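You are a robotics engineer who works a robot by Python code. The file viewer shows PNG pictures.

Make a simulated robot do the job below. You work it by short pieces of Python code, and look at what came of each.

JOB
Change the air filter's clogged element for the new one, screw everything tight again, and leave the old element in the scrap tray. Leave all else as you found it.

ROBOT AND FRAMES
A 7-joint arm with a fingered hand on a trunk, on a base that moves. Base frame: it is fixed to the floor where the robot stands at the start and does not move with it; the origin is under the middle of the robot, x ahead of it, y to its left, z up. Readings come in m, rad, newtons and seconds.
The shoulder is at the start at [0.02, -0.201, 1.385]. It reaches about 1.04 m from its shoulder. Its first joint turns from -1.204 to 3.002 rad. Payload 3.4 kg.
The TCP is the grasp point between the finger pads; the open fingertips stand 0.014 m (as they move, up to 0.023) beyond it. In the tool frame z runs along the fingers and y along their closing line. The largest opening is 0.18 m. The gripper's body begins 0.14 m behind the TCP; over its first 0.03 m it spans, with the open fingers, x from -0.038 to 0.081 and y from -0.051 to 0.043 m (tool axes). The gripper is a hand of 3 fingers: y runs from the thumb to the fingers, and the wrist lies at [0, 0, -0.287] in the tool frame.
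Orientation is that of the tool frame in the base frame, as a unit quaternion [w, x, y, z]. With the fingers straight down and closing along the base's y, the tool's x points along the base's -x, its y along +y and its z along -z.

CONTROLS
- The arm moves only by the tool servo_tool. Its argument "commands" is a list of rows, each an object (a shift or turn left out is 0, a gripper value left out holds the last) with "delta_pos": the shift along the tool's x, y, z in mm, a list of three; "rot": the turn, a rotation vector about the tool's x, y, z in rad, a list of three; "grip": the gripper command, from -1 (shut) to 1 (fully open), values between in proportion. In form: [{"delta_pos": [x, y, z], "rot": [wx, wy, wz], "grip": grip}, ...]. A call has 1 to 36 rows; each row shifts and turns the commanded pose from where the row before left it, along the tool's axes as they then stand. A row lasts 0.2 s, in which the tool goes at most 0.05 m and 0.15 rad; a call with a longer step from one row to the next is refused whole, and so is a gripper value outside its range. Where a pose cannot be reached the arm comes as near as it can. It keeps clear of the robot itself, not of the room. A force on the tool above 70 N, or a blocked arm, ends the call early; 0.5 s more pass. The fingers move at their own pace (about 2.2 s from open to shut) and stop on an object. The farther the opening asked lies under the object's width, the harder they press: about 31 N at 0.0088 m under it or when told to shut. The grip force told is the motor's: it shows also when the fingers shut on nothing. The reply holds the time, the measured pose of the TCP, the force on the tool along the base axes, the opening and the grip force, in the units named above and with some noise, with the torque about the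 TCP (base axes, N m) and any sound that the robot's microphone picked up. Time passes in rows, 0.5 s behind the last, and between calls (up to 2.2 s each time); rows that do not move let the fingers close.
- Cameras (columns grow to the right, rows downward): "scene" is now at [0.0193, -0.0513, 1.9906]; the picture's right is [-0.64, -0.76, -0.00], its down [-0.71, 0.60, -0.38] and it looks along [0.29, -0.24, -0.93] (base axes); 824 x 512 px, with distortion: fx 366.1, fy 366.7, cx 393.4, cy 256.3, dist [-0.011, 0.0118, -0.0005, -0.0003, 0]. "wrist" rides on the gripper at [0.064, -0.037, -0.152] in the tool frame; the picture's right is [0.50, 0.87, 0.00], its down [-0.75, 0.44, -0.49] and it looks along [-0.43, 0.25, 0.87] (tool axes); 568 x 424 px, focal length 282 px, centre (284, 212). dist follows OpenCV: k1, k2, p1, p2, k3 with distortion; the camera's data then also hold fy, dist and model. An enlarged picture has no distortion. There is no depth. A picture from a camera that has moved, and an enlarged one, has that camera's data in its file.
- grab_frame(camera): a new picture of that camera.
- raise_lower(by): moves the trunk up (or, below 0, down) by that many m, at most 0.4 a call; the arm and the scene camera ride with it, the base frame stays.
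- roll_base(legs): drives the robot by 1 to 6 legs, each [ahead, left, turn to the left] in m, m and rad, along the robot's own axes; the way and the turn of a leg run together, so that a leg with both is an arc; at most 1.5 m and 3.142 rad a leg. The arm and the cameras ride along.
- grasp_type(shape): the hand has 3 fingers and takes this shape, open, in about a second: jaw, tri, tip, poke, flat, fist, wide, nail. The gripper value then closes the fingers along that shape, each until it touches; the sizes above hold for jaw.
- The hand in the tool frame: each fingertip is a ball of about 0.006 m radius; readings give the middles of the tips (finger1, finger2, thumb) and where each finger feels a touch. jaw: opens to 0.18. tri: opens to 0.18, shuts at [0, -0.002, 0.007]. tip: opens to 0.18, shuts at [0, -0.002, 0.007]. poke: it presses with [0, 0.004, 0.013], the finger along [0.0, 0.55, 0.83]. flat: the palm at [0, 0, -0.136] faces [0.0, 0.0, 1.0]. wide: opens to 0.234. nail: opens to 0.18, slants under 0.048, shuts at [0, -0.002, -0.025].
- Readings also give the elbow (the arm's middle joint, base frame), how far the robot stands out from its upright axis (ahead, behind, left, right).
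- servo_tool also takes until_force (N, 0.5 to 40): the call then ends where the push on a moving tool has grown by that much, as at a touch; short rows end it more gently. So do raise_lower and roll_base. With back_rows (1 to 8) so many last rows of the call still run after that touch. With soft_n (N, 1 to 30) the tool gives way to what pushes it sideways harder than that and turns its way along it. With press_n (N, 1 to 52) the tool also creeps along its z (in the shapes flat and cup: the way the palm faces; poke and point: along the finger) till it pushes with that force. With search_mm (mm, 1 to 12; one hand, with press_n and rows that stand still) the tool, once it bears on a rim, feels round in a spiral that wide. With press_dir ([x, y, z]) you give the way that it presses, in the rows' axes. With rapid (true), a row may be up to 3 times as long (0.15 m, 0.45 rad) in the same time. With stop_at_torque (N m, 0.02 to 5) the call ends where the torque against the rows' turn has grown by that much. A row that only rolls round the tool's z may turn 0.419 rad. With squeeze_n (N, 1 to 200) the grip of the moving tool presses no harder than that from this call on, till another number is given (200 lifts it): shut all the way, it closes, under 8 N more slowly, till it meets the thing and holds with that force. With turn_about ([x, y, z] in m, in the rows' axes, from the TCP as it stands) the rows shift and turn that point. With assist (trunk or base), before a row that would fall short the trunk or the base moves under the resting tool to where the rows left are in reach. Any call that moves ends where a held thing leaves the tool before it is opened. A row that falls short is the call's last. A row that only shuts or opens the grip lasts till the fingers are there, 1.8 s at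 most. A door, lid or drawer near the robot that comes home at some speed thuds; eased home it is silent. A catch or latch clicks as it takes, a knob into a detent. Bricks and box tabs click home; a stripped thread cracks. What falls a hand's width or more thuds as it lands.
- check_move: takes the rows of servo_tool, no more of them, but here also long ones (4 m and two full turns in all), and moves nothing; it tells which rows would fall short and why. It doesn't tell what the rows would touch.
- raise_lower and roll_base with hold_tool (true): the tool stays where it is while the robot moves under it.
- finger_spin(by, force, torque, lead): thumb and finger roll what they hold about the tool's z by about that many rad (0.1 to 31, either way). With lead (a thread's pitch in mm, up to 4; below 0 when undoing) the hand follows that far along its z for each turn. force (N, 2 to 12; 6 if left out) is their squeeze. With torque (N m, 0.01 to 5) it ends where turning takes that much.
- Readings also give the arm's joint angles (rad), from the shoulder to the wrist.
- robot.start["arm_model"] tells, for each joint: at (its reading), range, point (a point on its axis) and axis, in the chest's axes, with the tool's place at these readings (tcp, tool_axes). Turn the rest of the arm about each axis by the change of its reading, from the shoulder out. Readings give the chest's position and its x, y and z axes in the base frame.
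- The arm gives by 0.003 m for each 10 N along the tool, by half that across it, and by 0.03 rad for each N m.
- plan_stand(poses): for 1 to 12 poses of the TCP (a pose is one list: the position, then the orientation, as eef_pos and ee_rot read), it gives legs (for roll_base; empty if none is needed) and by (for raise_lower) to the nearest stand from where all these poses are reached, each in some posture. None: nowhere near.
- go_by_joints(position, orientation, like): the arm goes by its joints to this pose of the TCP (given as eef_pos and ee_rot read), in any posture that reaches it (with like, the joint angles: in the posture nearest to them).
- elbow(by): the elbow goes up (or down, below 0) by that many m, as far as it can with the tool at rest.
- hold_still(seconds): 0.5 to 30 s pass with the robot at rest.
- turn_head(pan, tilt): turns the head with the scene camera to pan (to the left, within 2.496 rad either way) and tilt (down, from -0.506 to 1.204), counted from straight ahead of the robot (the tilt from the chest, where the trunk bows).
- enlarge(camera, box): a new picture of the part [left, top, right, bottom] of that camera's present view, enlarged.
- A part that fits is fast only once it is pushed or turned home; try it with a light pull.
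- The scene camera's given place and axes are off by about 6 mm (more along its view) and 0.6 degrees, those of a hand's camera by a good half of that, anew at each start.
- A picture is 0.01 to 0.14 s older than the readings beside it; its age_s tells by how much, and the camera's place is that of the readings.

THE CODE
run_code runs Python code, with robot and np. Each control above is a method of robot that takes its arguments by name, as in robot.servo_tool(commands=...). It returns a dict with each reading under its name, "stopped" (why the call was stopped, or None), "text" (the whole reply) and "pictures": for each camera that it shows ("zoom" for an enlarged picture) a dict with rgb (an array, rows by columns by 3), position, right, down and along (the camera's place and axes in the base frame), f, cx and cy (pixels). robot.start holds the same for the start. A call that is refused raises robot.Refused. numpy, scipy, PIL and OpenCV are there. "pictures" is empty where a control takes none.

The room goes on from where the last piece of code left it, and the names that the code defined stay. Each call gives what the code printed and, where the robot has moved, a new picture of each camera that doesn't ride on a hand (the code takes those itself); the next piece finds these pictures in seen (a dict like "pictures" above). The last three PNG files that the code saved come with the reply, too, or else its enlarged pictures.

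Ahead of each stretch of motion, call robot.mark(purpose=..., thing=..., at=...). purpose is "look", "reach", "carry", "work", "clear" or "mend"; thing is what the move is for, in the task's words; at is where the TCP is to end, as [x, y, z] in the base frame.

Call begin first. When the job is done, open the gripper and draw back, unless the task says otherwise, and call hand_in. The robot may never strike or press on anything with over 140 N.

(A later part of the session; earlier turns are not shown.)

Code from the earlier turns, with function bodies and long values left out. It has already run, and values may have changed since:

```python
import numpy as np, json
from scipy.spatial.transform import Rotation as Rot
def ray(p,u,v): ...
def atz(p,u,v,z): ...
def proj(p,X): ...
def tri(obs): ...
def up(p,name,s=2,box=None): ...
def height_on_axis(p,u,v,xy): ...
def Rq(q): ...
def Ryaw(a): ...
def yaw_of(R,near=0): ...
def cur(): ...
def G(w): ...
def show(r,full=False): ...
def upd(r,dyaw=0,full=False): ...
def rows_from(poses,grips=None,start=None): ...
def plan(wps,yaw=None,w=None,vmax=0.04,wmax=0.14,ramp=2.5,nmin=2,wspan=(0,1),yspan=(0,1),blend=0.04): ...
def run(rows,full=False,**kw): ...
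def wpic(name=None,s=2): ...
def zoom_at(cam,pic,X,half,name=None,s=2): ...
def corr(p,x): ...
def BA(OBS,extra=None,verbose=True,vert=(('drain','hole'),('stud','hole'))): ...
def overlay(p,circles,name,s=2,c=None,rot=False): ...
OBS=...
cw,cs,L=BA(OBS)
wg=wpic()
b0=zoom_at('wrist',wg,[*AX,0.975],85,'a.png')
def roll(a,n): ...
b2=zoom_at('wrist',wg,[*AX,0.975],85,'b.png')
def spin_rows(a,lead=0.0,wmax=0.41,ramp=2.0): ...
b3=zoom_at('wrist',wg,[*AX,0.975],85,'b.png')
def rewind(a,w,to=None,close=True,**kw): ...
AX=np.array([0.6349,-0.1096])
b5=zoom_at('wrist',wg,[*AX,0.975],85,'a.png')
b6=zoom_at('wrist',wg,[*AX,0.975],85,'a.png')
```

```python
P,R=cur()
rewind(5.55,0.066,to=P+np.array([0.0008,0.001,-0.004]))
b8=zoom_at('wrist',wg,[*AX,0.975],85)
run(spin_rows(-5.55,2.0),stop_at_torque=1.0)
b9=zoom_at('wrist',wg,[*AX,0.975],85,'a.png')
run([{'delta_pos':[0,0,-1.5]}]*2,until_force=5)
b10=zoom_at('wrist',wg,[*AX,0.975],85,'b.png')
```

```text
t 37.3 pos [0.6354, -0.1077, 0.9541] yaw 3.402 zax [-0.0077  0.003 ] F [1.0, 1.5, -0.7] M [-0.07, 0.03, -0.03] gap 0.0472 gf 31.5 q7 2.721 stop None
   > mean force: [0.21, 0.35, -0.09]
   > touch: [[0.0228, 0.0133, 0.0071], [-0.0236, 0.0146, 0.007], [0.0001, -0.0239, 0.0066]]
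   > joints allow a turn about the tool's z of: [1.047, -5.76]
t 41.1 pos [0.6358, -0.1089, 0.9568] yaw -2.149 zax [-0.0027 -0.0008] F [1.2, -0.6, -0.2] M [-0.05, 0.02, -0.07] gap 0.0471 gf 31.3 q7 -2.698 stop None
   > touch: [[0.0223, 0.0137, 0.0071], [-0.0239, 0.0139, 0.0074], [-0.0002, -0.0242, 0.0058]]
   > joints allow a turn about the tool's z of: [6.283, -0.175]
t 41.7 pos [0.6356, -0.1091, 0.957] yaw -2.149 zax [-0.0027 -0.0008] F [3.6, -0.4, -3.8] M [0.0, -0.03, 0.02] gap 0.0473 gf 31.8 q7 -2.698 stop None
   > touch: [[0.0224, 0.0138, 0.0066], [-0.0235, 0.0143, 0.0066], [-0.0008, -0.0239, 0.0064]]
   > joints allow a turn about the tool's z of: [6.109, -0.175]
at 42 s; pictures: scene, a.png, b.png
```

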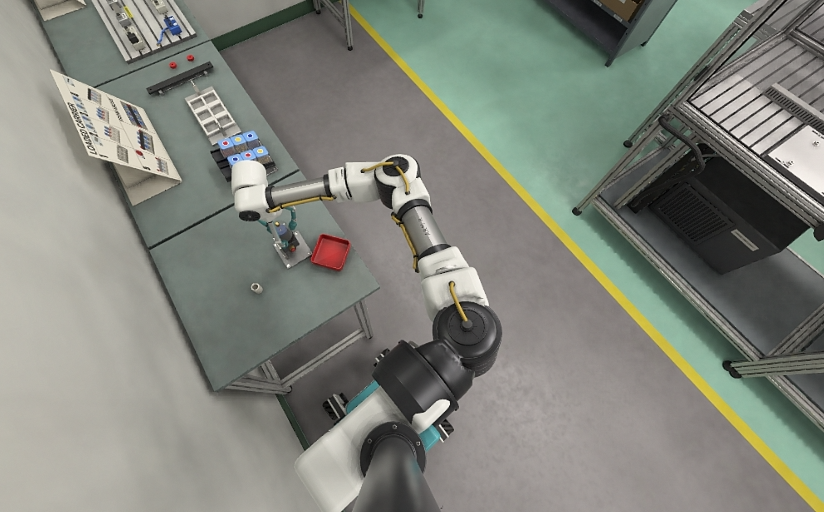

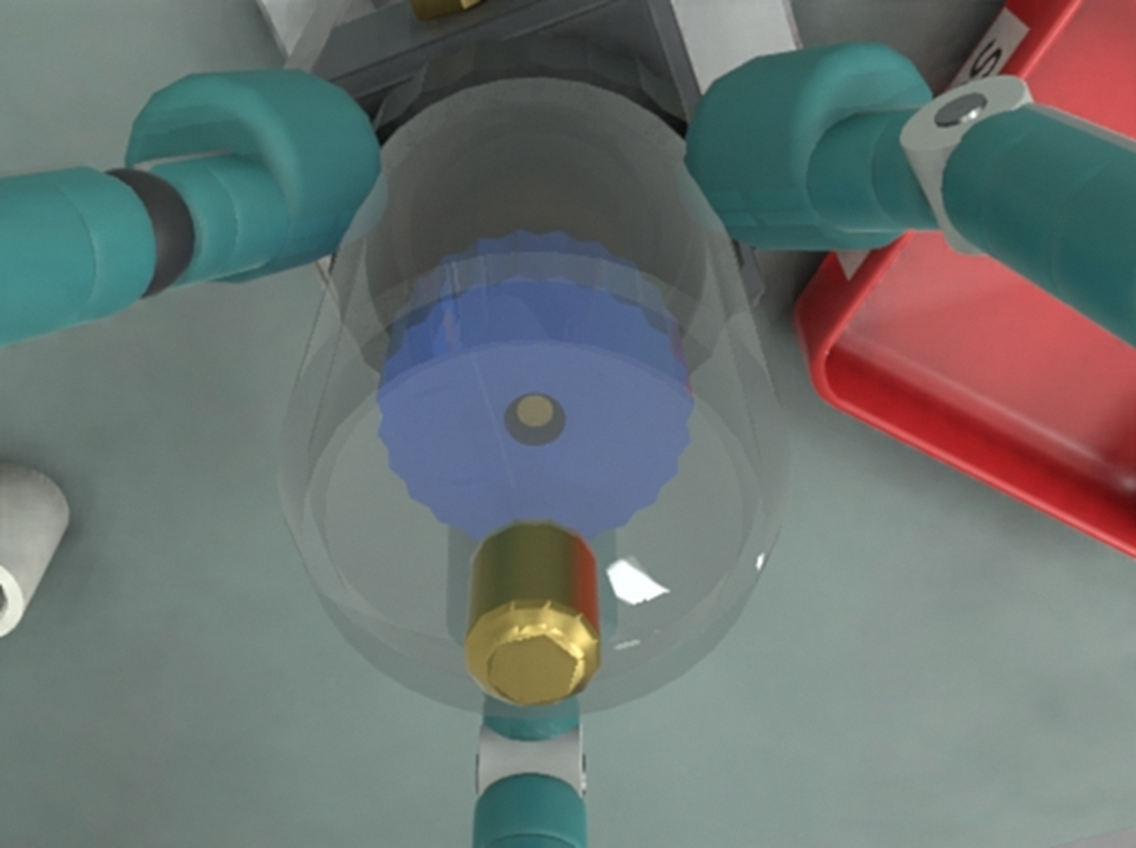

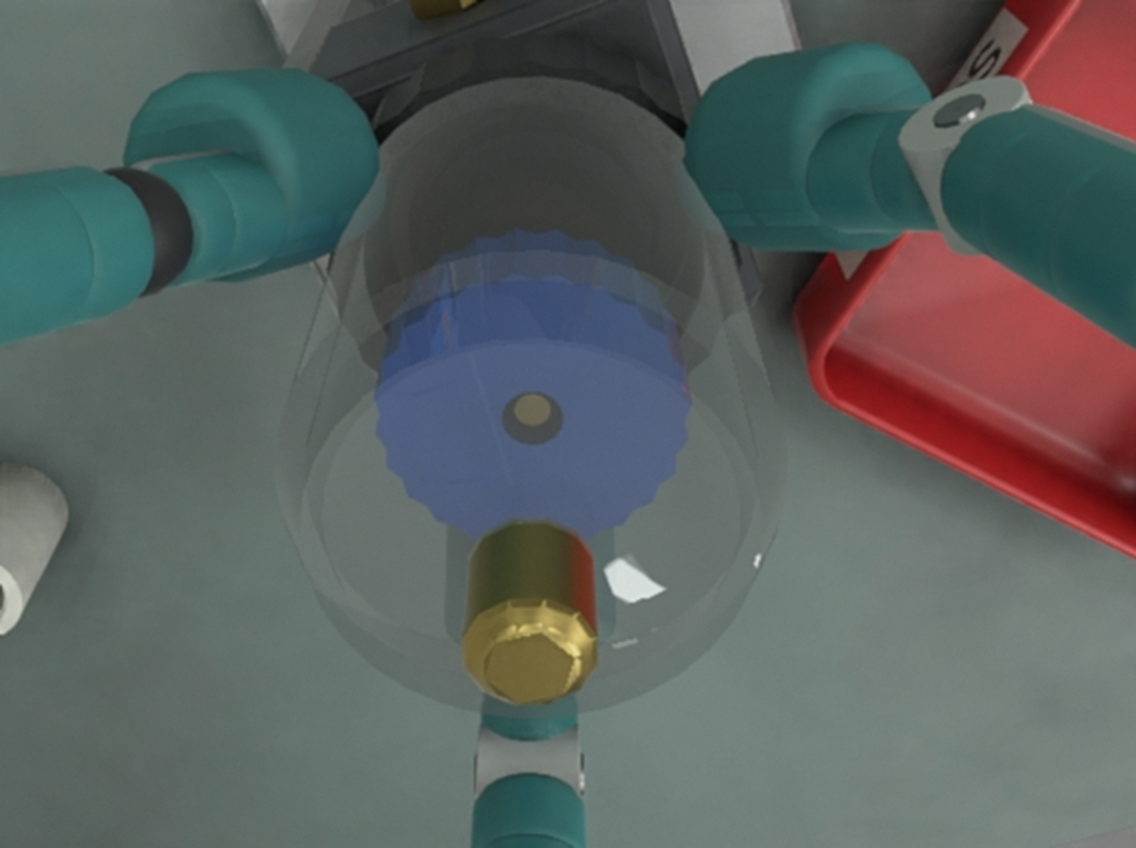

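```python
ZH=L['hole'][2]
for nm,p,h,d in [('b0',b0,(526,422),(521,648)),('b2',b2,(524,429),(519,659)),('b3',b3,(529,418),(526,655)),('b5',b5,(524,421),(519,651)),('b6',b6,(524,413),(520,652)),('b9',b9,(535,419),(534,668))]:
    q=corr(p,cw); X=atz(q,h[0]/2,h[1]/2,ZH); D=height_on_axis(q,d[0]/2,d[1]/2,X); print(nm,X,D)
sz=zoom_at('scene',seen['scene'],[*AX,0.94],26,'a.png',1.8)
```

```text
b0 [ 0.6341 -0.1085  0.9757] [ 0.6341 -0.1086  1.0117]
b2 [ 0.6343 -0.1099  0.9757] [ 0.6344 -0.11    1.0121]
b3 [ 0.6336 -0.1092  0.9757] [ 0.6336 -0.1092  1.0138]
b5 [ 0.6345 -0.1101  0.9757] [ 0.6346 -0.1104  1.0134]
b6 [ 0.6337 -0.1091  0.9757] [ 0.6337 -0.1091  1.0153]
b9 [ 0.6346 -0.1106  0.9757] [ 0.6345 -0.1107  1.0166]
at 42 s; pictures: a.png
```

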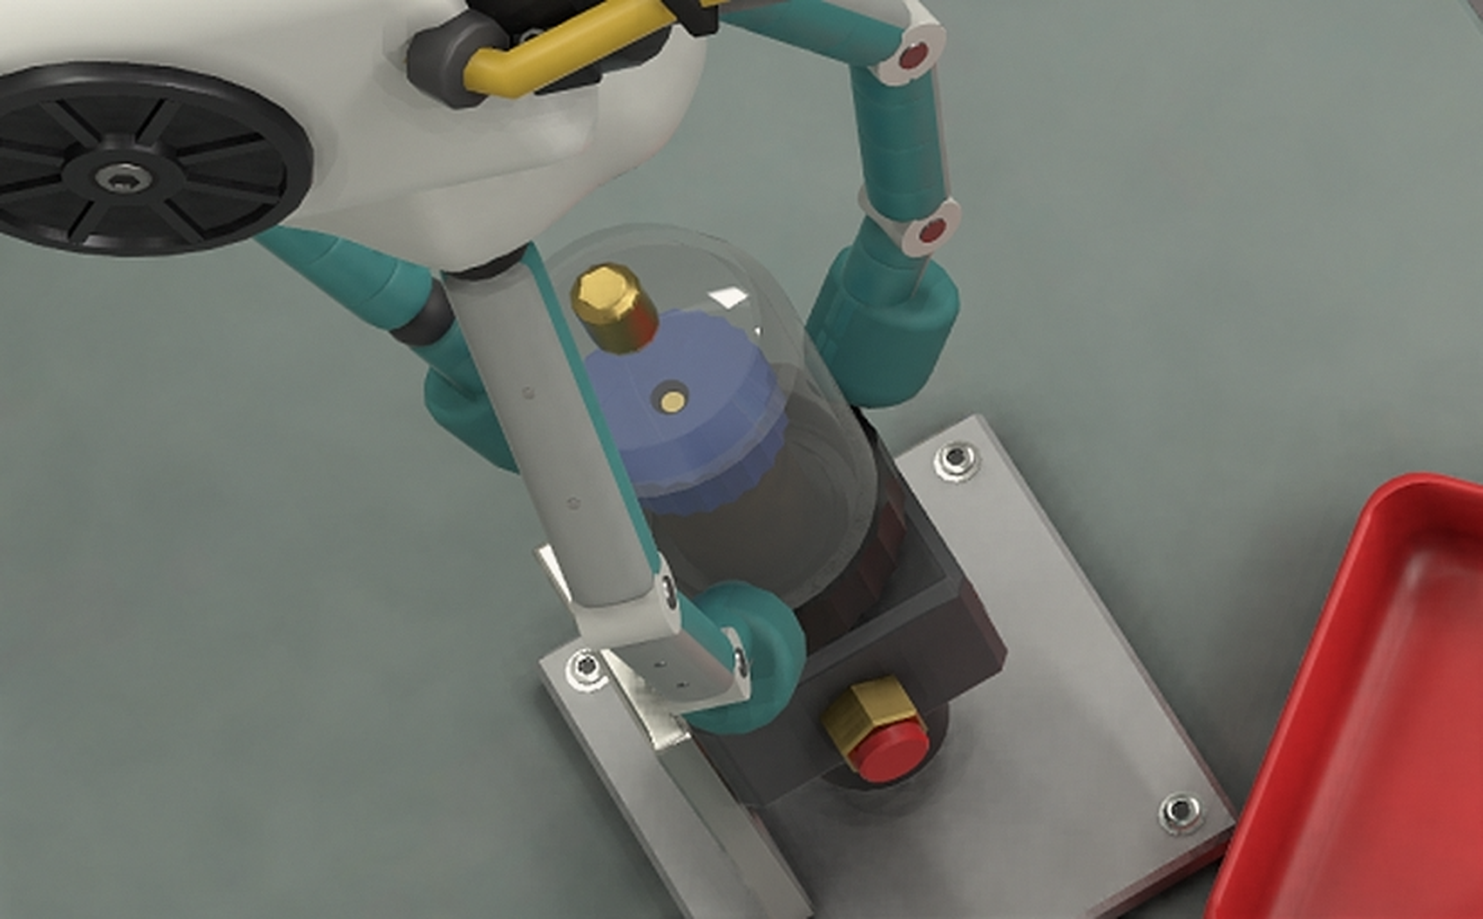

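```python
P,R=cur()
rewind(5.55,0.066,to=P+np.array([0.0,0.0,-0.004]))
b11=zoom_at('wrist',wg,[*AX,0.975],85)
run(spin_rows(-5.55,2.0),stop_at_torque=1.0)
b12=zoom_at('wrist',wg,[*AX,0.975],85,'a.png')
run([{'delta_pos':[0,0,-1.5]}]*2,until_force=5)
b13=zoom_at('wrist',wg,[*AX,0.975],85,'b.png')
```

```text
t 49.0 pos [0.6365, -0.1079, 0.956] yaw 3.406 zax [-0.0042 -0.0015] F [1.3, 2.5, -0.5] M [-0.11, 0.01, -0.04] gap 0.0473 gf 31.1 q7 2.71 stop None
   > mean force: [0.46, 0.65, 0.05]
   > touch: [[0.0222, 0.0138, 0.0071], [-0.0234, 0.0141, 0.0071], [-0.0002, -0.0255, 0.0063]]
   > joints allow a turn about the tool's z of: [1.047, -5.76]
t 52.7 pos [0.6349, -0.1091, 0.9572] yaw -2.144 zax [-0.0037 -0.0026] F [-0.3, -0.3, -0.4] M [0.01, -0.01, 0.02] gap 0.0483 gf 30.9 q7 -2.693 stop None
   > touch: [[0.0217, 0.0125, 0.0069], [-0.0238, 0.0139, 0.0068], [0.0001, -0.0257, 0.0064]]
   > joints allow a turn about the tool's z of: [6.283, -0.175]
t 53.6 pos [0.6355, -0.1091, 0.961] yaw -2.145 zax [-0.0037 -0.0026] F [-1.3, -0.8, -0.2] M [-0.01, -0.03, 0.0] gap 0.0482 gf 30.9 q7 -2.695 stop None
   > touch: [[0.0229, 0.0141, 0.0079], [-0.0229, 0.0137, 0.0069], [0.0001, -0.0242, 0.0061]]
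   > joints allow a turn about the tool's z of: [6.109, -0.175]
at 54 s; pictures: scene, a.png, b.png
```

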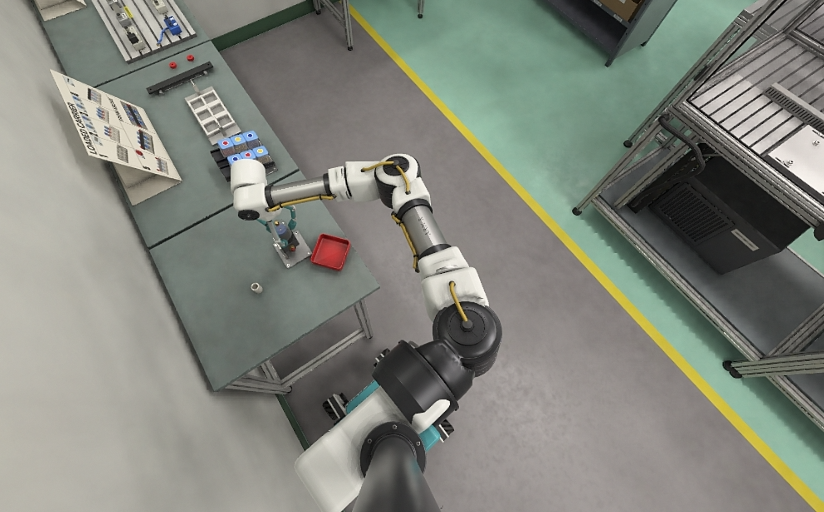

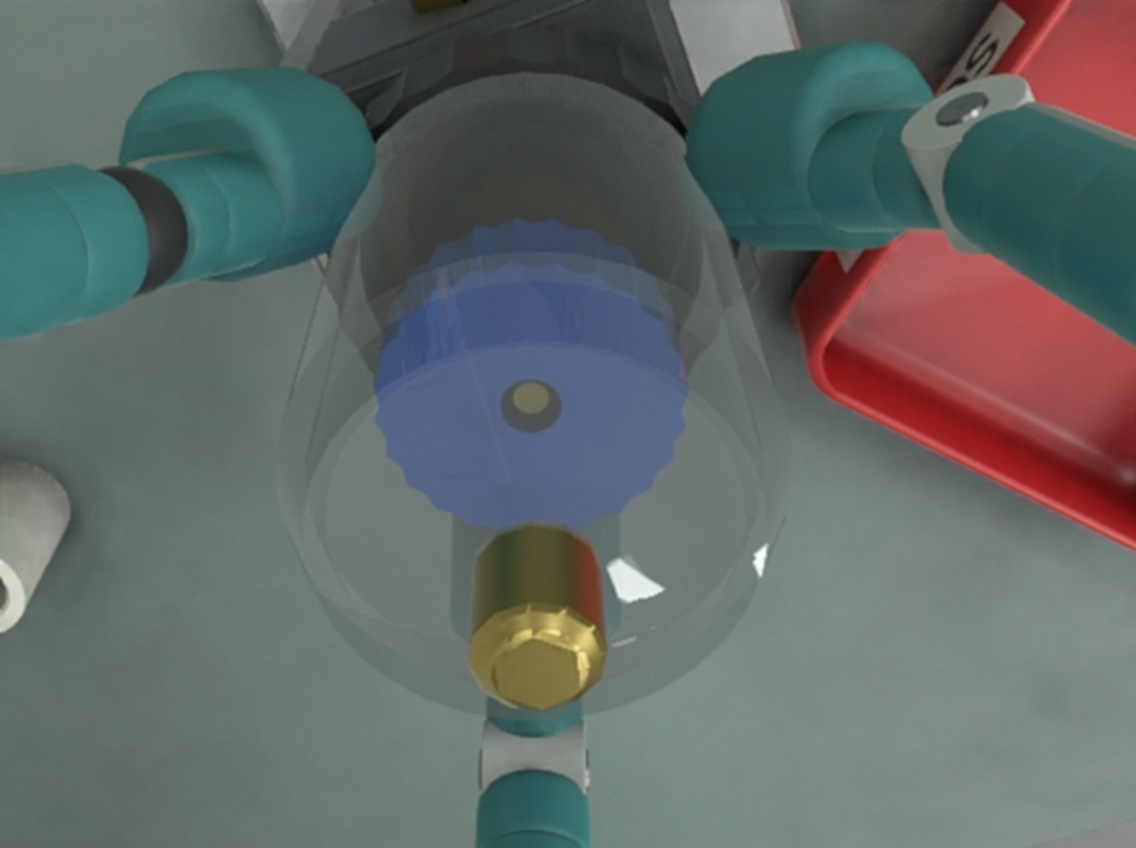

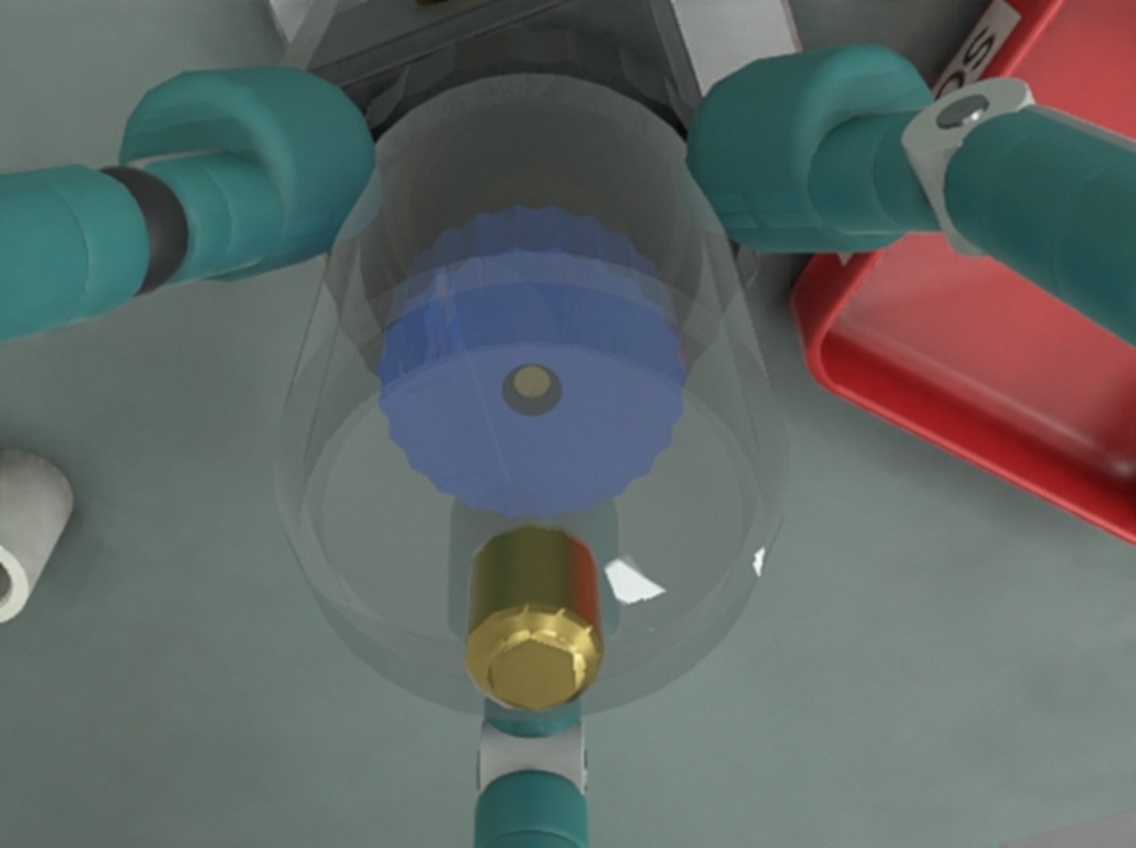

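```python
AX=np.array([0.6352,-0.1092])
BOWL=np.array([0.47,0.085]); BAF=np.array([0.51,-0.035])
robot.mark(purpose='carry',thing="air filter's bowl",at=[*map(float,BOWL),0.851])
P,R=cur()
rows=plan([[P[0],P[1],1.055],[*BOWL,1.0],[*BOWL,0.866]],yaw=0.2,vmax=0.03,yspan=(0.08,0.97),blend=0.03,ramp=3)
print(len(rows),robot.check_move(commands=rows)['text'])
run(rows,full=True)
wi=wpic('a.png')
sz=zoom_at('scene',seen['scene'],[*AX,0.92],22,'b.png',1.8)
```

```text
22 every row is in reach
fingertips at the last pose, as now bent (base frame): [[0.448, 0.105, 0.859], [0.497, 0.095, 0.859], [0.464, 0.058, 0.86]]
time: 58.7
eef_pos: [0.4705, 0.0838, 0.8676]
ee_rot: [0.003, 0.097, 0.995, 0.004]
ft_force: [0.2, 0.5, 0.0]
moment: [-0.01, 0.0, 0.03]
finger_gap: 0.0487
finger_force: 31.7
shape: tip
fingertips: [[0.0266, 0.015, 0.0067], [-0.0232, 0.0151, 0.0063], [-0.0002, -0.0268, 0.0061]]
touch: [[0.0244, 0.0142, 0.0075], [-0.0214, 0.0134, 0.0058], [0.0, -0.024, 0.0065]]
joint angles: [1.054, 0.243, -1.609, 1.73, 1.038, -1.491, 0.141]
elbow: [0.3499, -0.2613, 1.1995]
joints allow a turn about the tool's z of: [3.84, -3.316]
trunk travel left (down, up): [-0.493, 0.05]
robot x, y, heading: [0.0034, -0.0017, 0.001]
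stands out: [0.543, 0.256, 0.24, 0.322]
chest position: [0.0038, -0.0019, 1.3877]
chest axes: [[1.0, 0.0, -0.0044], [0.0, 1.0, 0.0022], [0.0044, -0.0022, 1.0]]
head pan, tilt: [-0.7, 1.176]
at 59 s; pictures: scene, a.png, b.png
```

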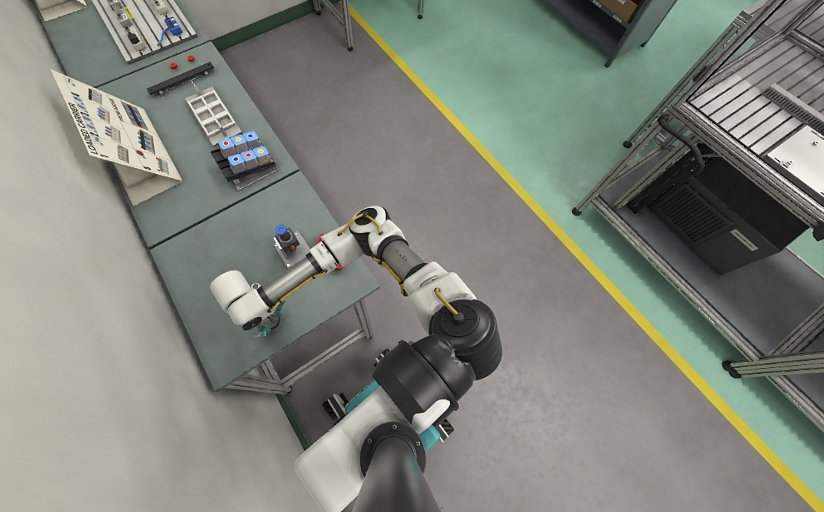

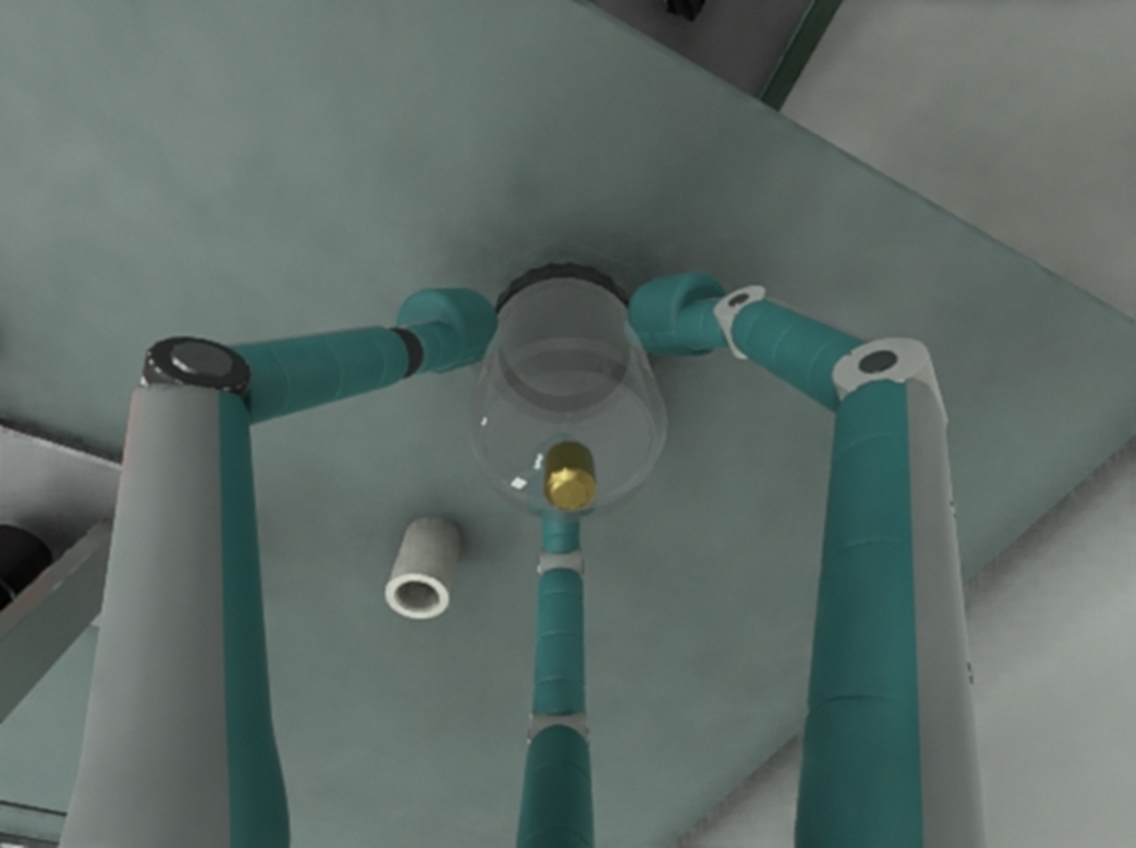

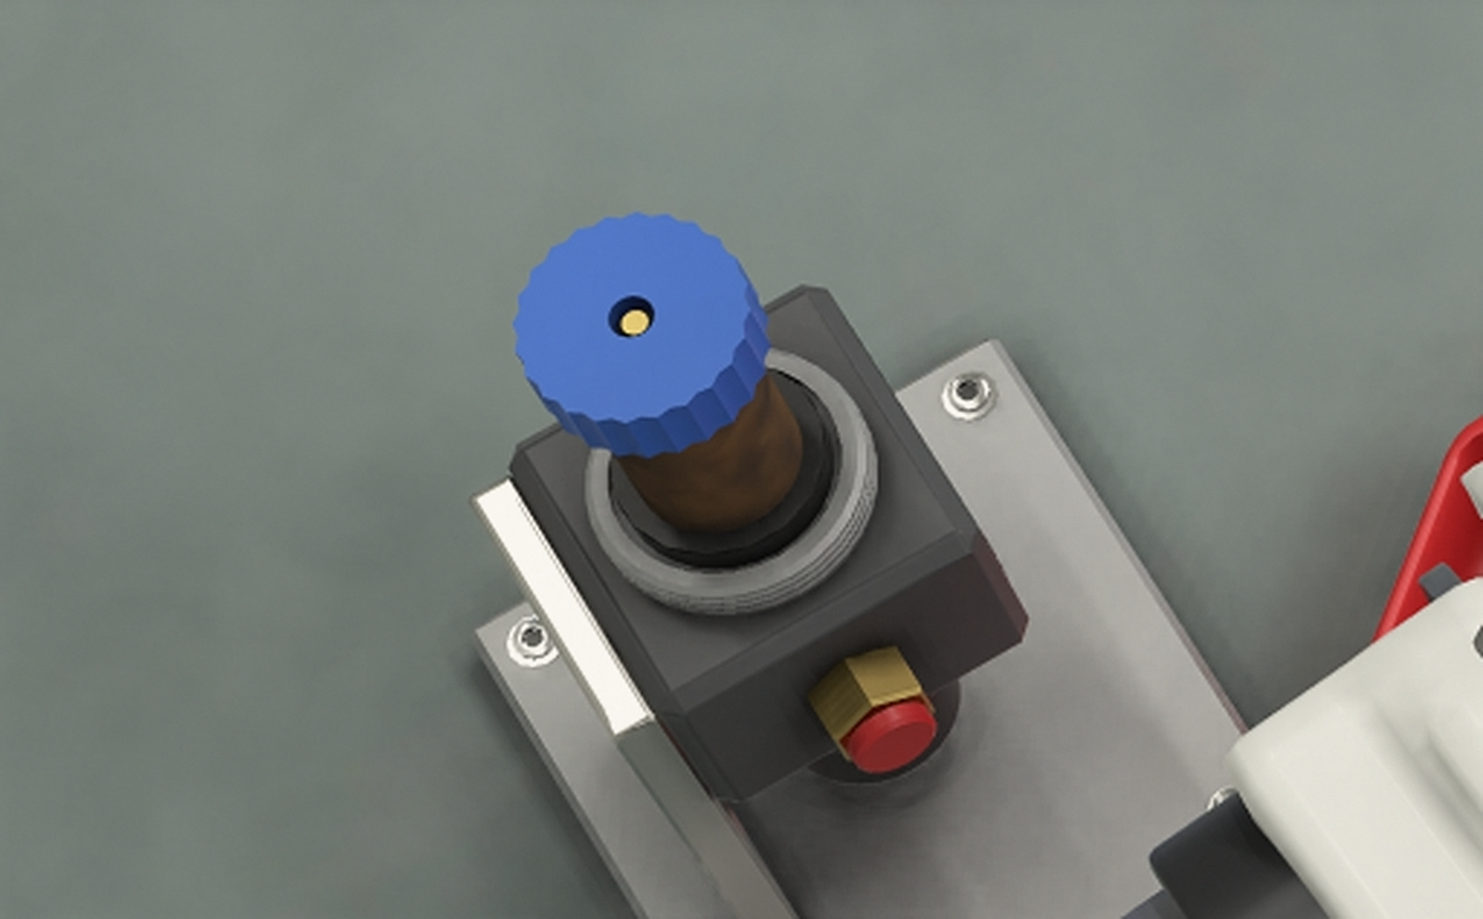

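```python
b14=zoom_at('wrist',wg,[*AX,0.975],85,'a.png')
wn_z=zoom_at('wrist',wi,L['new']-[0,0,0.018],35,'b.png')
sz2=zoom_at('scene',seen['scene'],[*BOWL,0.86],30,'c.png',1.5)
```

```text
at 59 s; pictures: a.png, b.png, c.png
```

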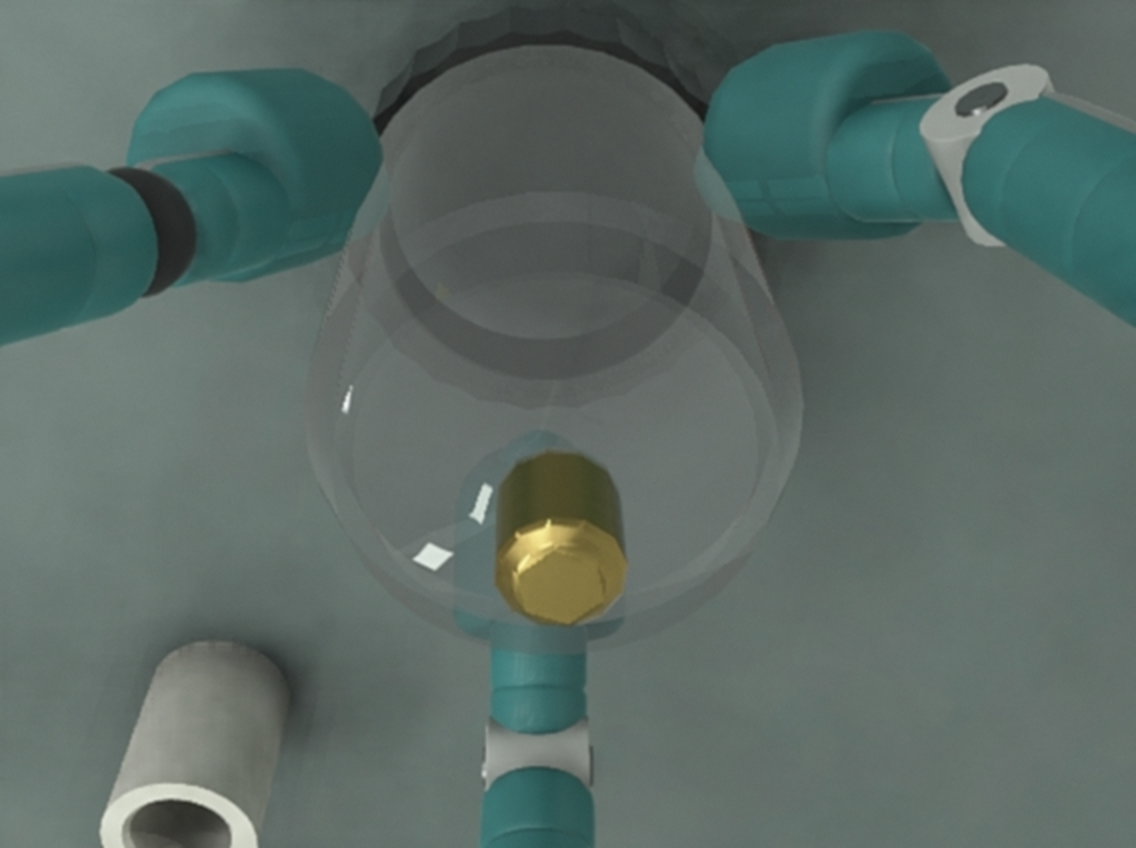

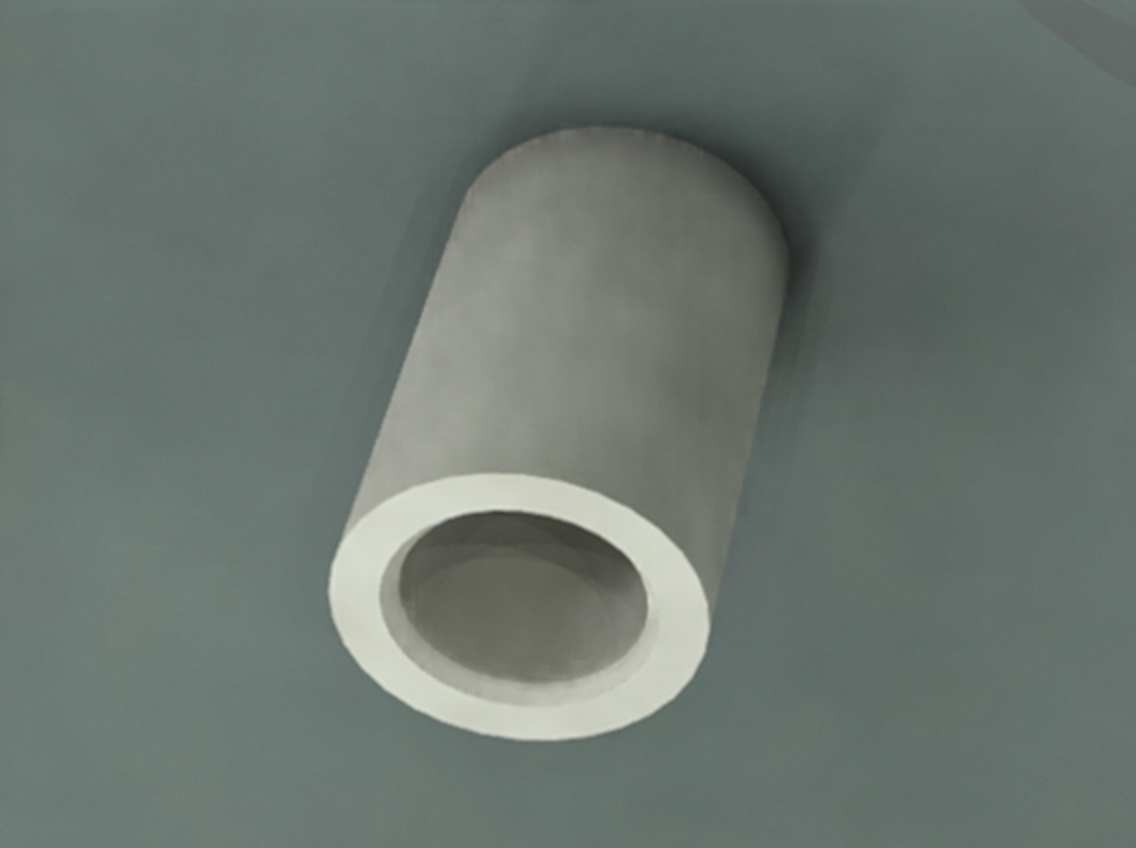

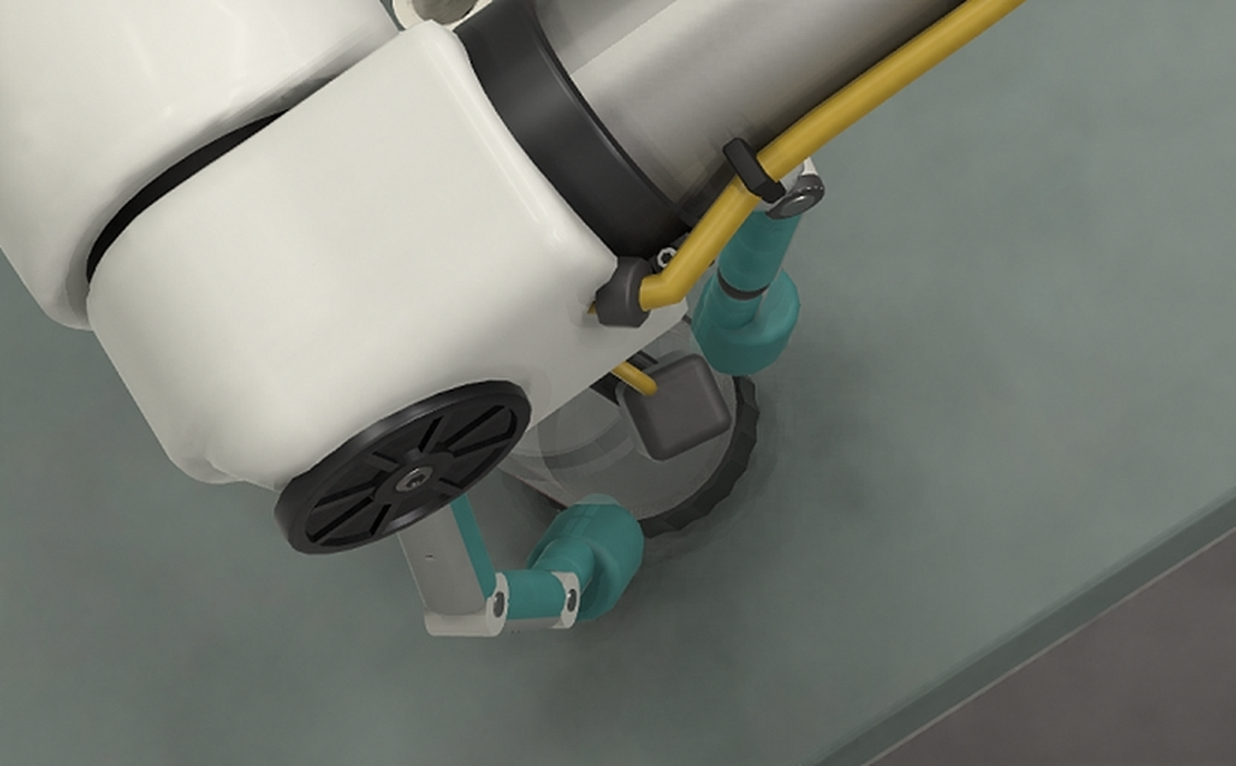

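```python
run([{'delta_pos':[0,0,3.0]}]*8,until_force=2.5)
b15=zoom_at('wrist',wg,[*AX,0.975],85,'a.png')
```

```text
t 60.2 pos [0.4696, 0.0839, 0.8574] yaw 0.194 zax [-0.0038  0.0024] F [-0.3, -0.6, 0.7] M [0.03, 0.04, 0.02] gap 0.0481 gf 30.6 q7 0.126 stop stopped in row 5: the force on the tool changed by as much as was asked; the commanded pose now lies on the row's line, as far along as the tool got
   > touch: [[0.0246, 0.0137, 0.0069], [-0.0229, 0.0137, 0.0066], [-0.0004, -0.0242, 0.0057]]
   > joints allow a turn about the tool's z of: [3.84, -3.316]
   > stopped in row 5: the force on the tool changed by as much as was asked; the commanded pose now lies on the row's line, as far along as the tool got
at 60 s; pictures: scene, a.png
```

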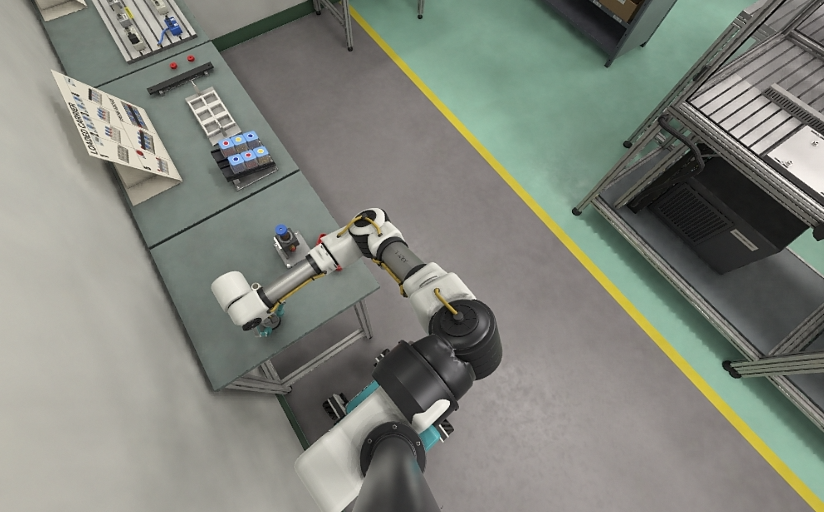

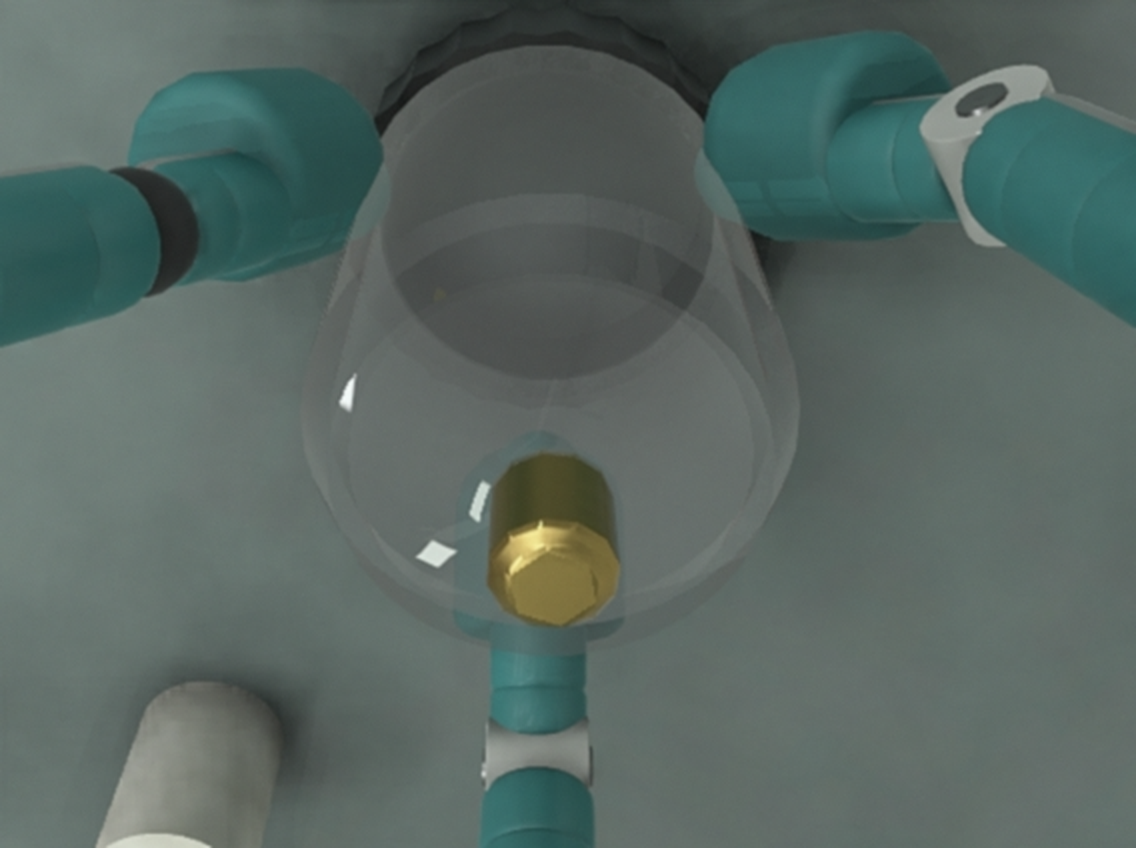

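```python
robot.mark(purpose='clear',thing="air filter's bowl",at=[*map(float,BOWL),0.95])
run([{'grip':G(0.072)}])
bowl_pose=cur()
b16=zoom_at('wrist',wg,[*AX,0.975],85,'a.png')
OBS+=[('w',wn_z,'new',520/2,606/2)]
cw,cs,L=BA(OBS)
```

```text
t 61.4 pos [0.4697, 0.0839, 0.8571] yaw 0.194 zax [0.0002 0.002 ] F [-0.4, 0.6, 0.2] M [0.0, 0.01, 0.03] gap 0.0714 gf 0.0 q7 0.129 stop None
   > mean force: [0.04, -0.21, 0.34]
   > joints allow a turn about the tool's z of: [3.84, -3.316]
cost 22.89434871040222 cw [ 0.0026 -0.0018 -0.0015 -0.0063  0.0028  0.0027] +- [0.0006 0.0014 0.0024 0.0017 0.0014 0.0019] cs [ 0.0008  0.006  -0.0012  0.0053  0.0049  0.0005]
drain [ 0.6345 -0.1096  1.0099] [0.0004 0.0004 0.0028]
hole [ 0.6345 -0.1096  0.974 ] [0.0004 0.0004 0.0028]
new [0.5879 0.0614 0.8501] [0.0006 0.0004 0.0029]
s1 [ 0.676  -0.1551  0.824 ] [0.0004 0.0005 0.003 ]
s2 [ 0.6848 -0.0736  0.8241] [0.0005 0.0004 0.0031]
s3 [ 0.5934 -0.0638  0.8235] [0.0005 0.0004 0.003 ]
stud [ 0.6344 -0.1095  0.9722] [0.0004 0.0004 0.0028]
tc [ 0.3381 -0.2575  0.8092] [0.0009 0.0009 0.0034]
at 61 s; pictures: scene, a.png
```

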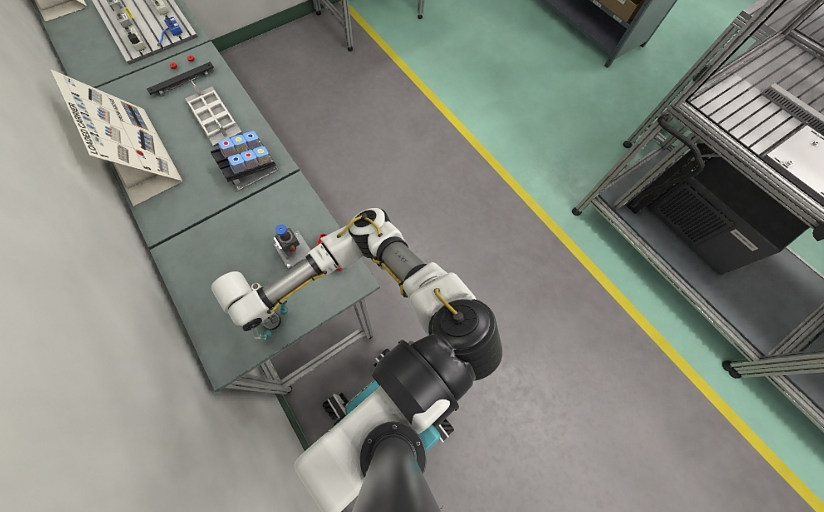

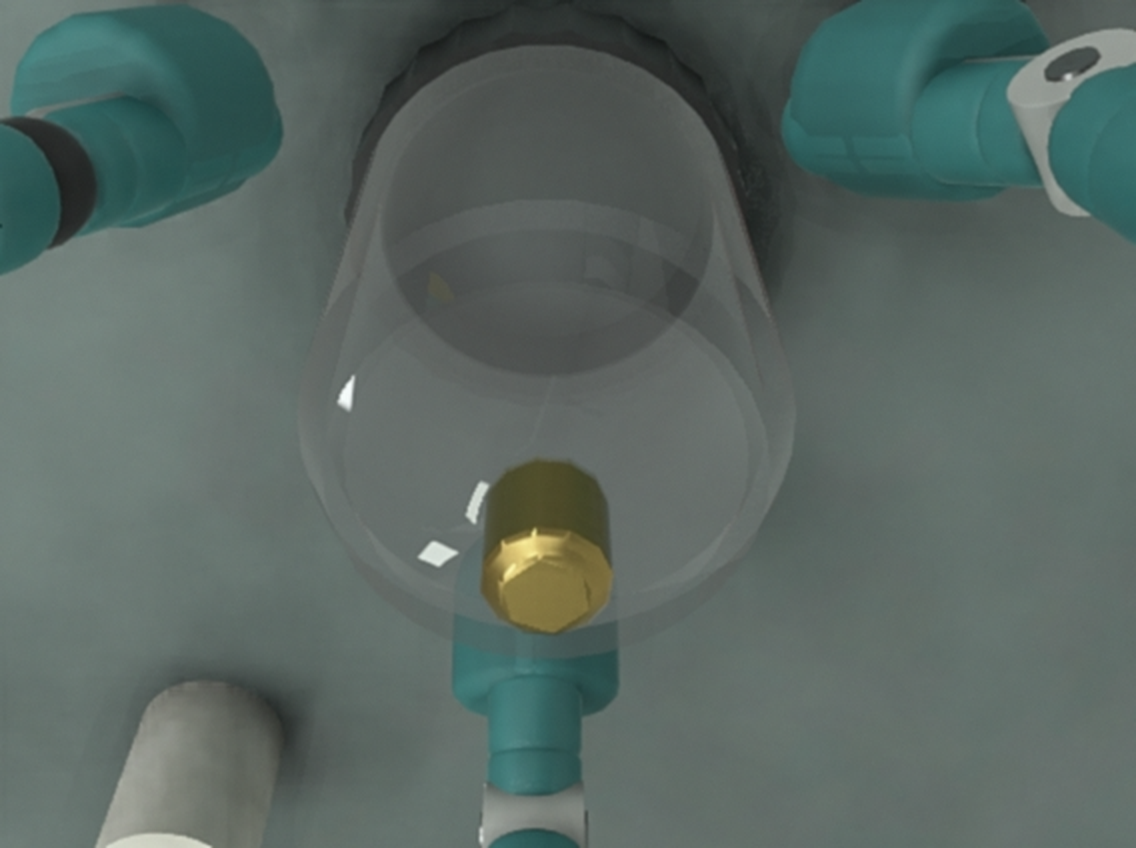

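```python
def simulate(rows,tau=0.28):
    p,R=cur(); pts=[p.copy()]
    for r_ in rows:
        p=p+R.apply(r_.get('delta_pos',[0,0,0]))/1000; R=R*Rot.from_rotvec(r_.get('rot',[0,0,0])); pts.append(p.copy())
    pts=np.array(pts); T=np.arange(0,len(rows)*0.2+0.6,0.01); x=pts[0].copy(); out=[]
    for t in T:
        c=np.array([np.interp(t,np.arange(len(pts))*0.2,pts[:,j]) for j in range(3)]); x=x+(c-x)*0.01/tau; out.append(x.copy())
    return np.array(out)
def clear_report(rows,a,za,b=None,zb=None):
    X=simulate(rows); n=len(X)
    for zz in np.atleast_1d(za):
        i=np.argmax(X[:,2]>=zz); print('leaving: at z %.3f off by %.1f mm'%(zz,1000*np.linalg.norm(X[i,:2]-a[:2])))
    if b is not None:
        for zz in np.atleast_1d(zb):
            i=n-1-np.argmax(X[::-1,2]>=zz); print('arriving: at z %.3f off by %.1f mm'%(zz,1000*np.linalg.norm(X[i,:2]-b[:2])))
    return X
AX=np.array([0.6350,-0.1092])
P,R=cur()
rows=plan([[P[0],P[1],1.01],[*AX,1.075],[*AX,0.978]],yaw=3.4,w=0.058,wspan=(0.4,1),vmax=0.03,blend=0.05,ramp=4)
print(len(rows)); X=clear_report(rows,P,[0.9,0.93],AX,[1.0,0.99])
```

```text
27
leaving: at z 0.900 off by 0.0 mm
leaving: at z 0.930 off by 0.0 mm
arriving: at z 1.000 off by 1.5 mm
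arriving: at z 0.990 off by 0.8 mm
at 61 s; pictures: none, as the robot has not moved
```

```python
robot.mark(purpose='reach',thing="baffle nut on the filter element",at=[*map(float,AX),0.978])
rows=plan([[P[0],P[1],0.99],[*AX,1.065],[*AX,0.978]],yaw=3.4,w=0.058,wspan=(0.4,1),vmax=0.03,blend=0.05,ramp=4)
X=clear_report(rows,P,[0.9,0.93],AX,[1.0,0.99]); print(len(rows),robot.check_move(commands=rows)['text'])
run(rows,full=True)
wj=wpic('a.png')
c0=zoom_at('wrist',wj,[*AX,0.974],70,'b.png')
sz=zoom_at('scene',seen['scene'],[*AX,0.95],22,'c.png',1.8)
for n in ('hole','stud'): print(n,proj(corr(c0,cw),L[n])*2)
```

```text
leaving: at z 0.900 off by 0.0 mm
leaving: at z 0.930 off by 0.4 mm
arriving: at z 1.000 off by 2.0 mm
arriving: at z 0.990 off by 1.0 mm
27 every row is in reach
fingertips at the last pose, as now bent (base frame): [[0.664, -0.139, 0.971], [0.594, -0.12, 0.971], [0.645, -0.069, 0.971]]
time: 67.2
eef_pos: [0.634, -0.1093, 0.9789]
ee_rot: [0.001, 0.991, -0.132, 0.0]
ft_force: [-0.7, 0.3, 0.5]
moment: [0.02, 0.0, 0.01]
finger_gap: 0.0583
finger_force: 0.0
shape: tip
fingertips: [[0.0299, 0.0178, 0.0069], [-0.0307, 0.0181, 0.0068], [0.0001, -0.0351, 0.0068]]
joint angles: [1.119, 0.45, -1.215, 1.51, 1.15, -1.682, 2.798]
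elbow: [0.3476, -0.3412, 1.2406]
joints allow a turn about the tool's z of: [0.524, -5.76]
trunk travel left (down, up): [-0.493, 0.049]
robot x, y, heading: [0.0034, -0.0017, 0.001]
stands out: [0.73, 0.256, 0.24, 0.427]
chest position: [0.0047, -0.0061, 1.3874]
chest axes: [[1.0, 0.0, -0.0048], [0.0, 1.0, 0.0033], [0.0048, -0.0033, 1.0]]
head pan, tilt: [-0.7, 1.176]
hole [545.0991 440.4326]
stud [544.7976 432.3832]
at 67 s; pictures: scene, a.png, b.png, c.png
```

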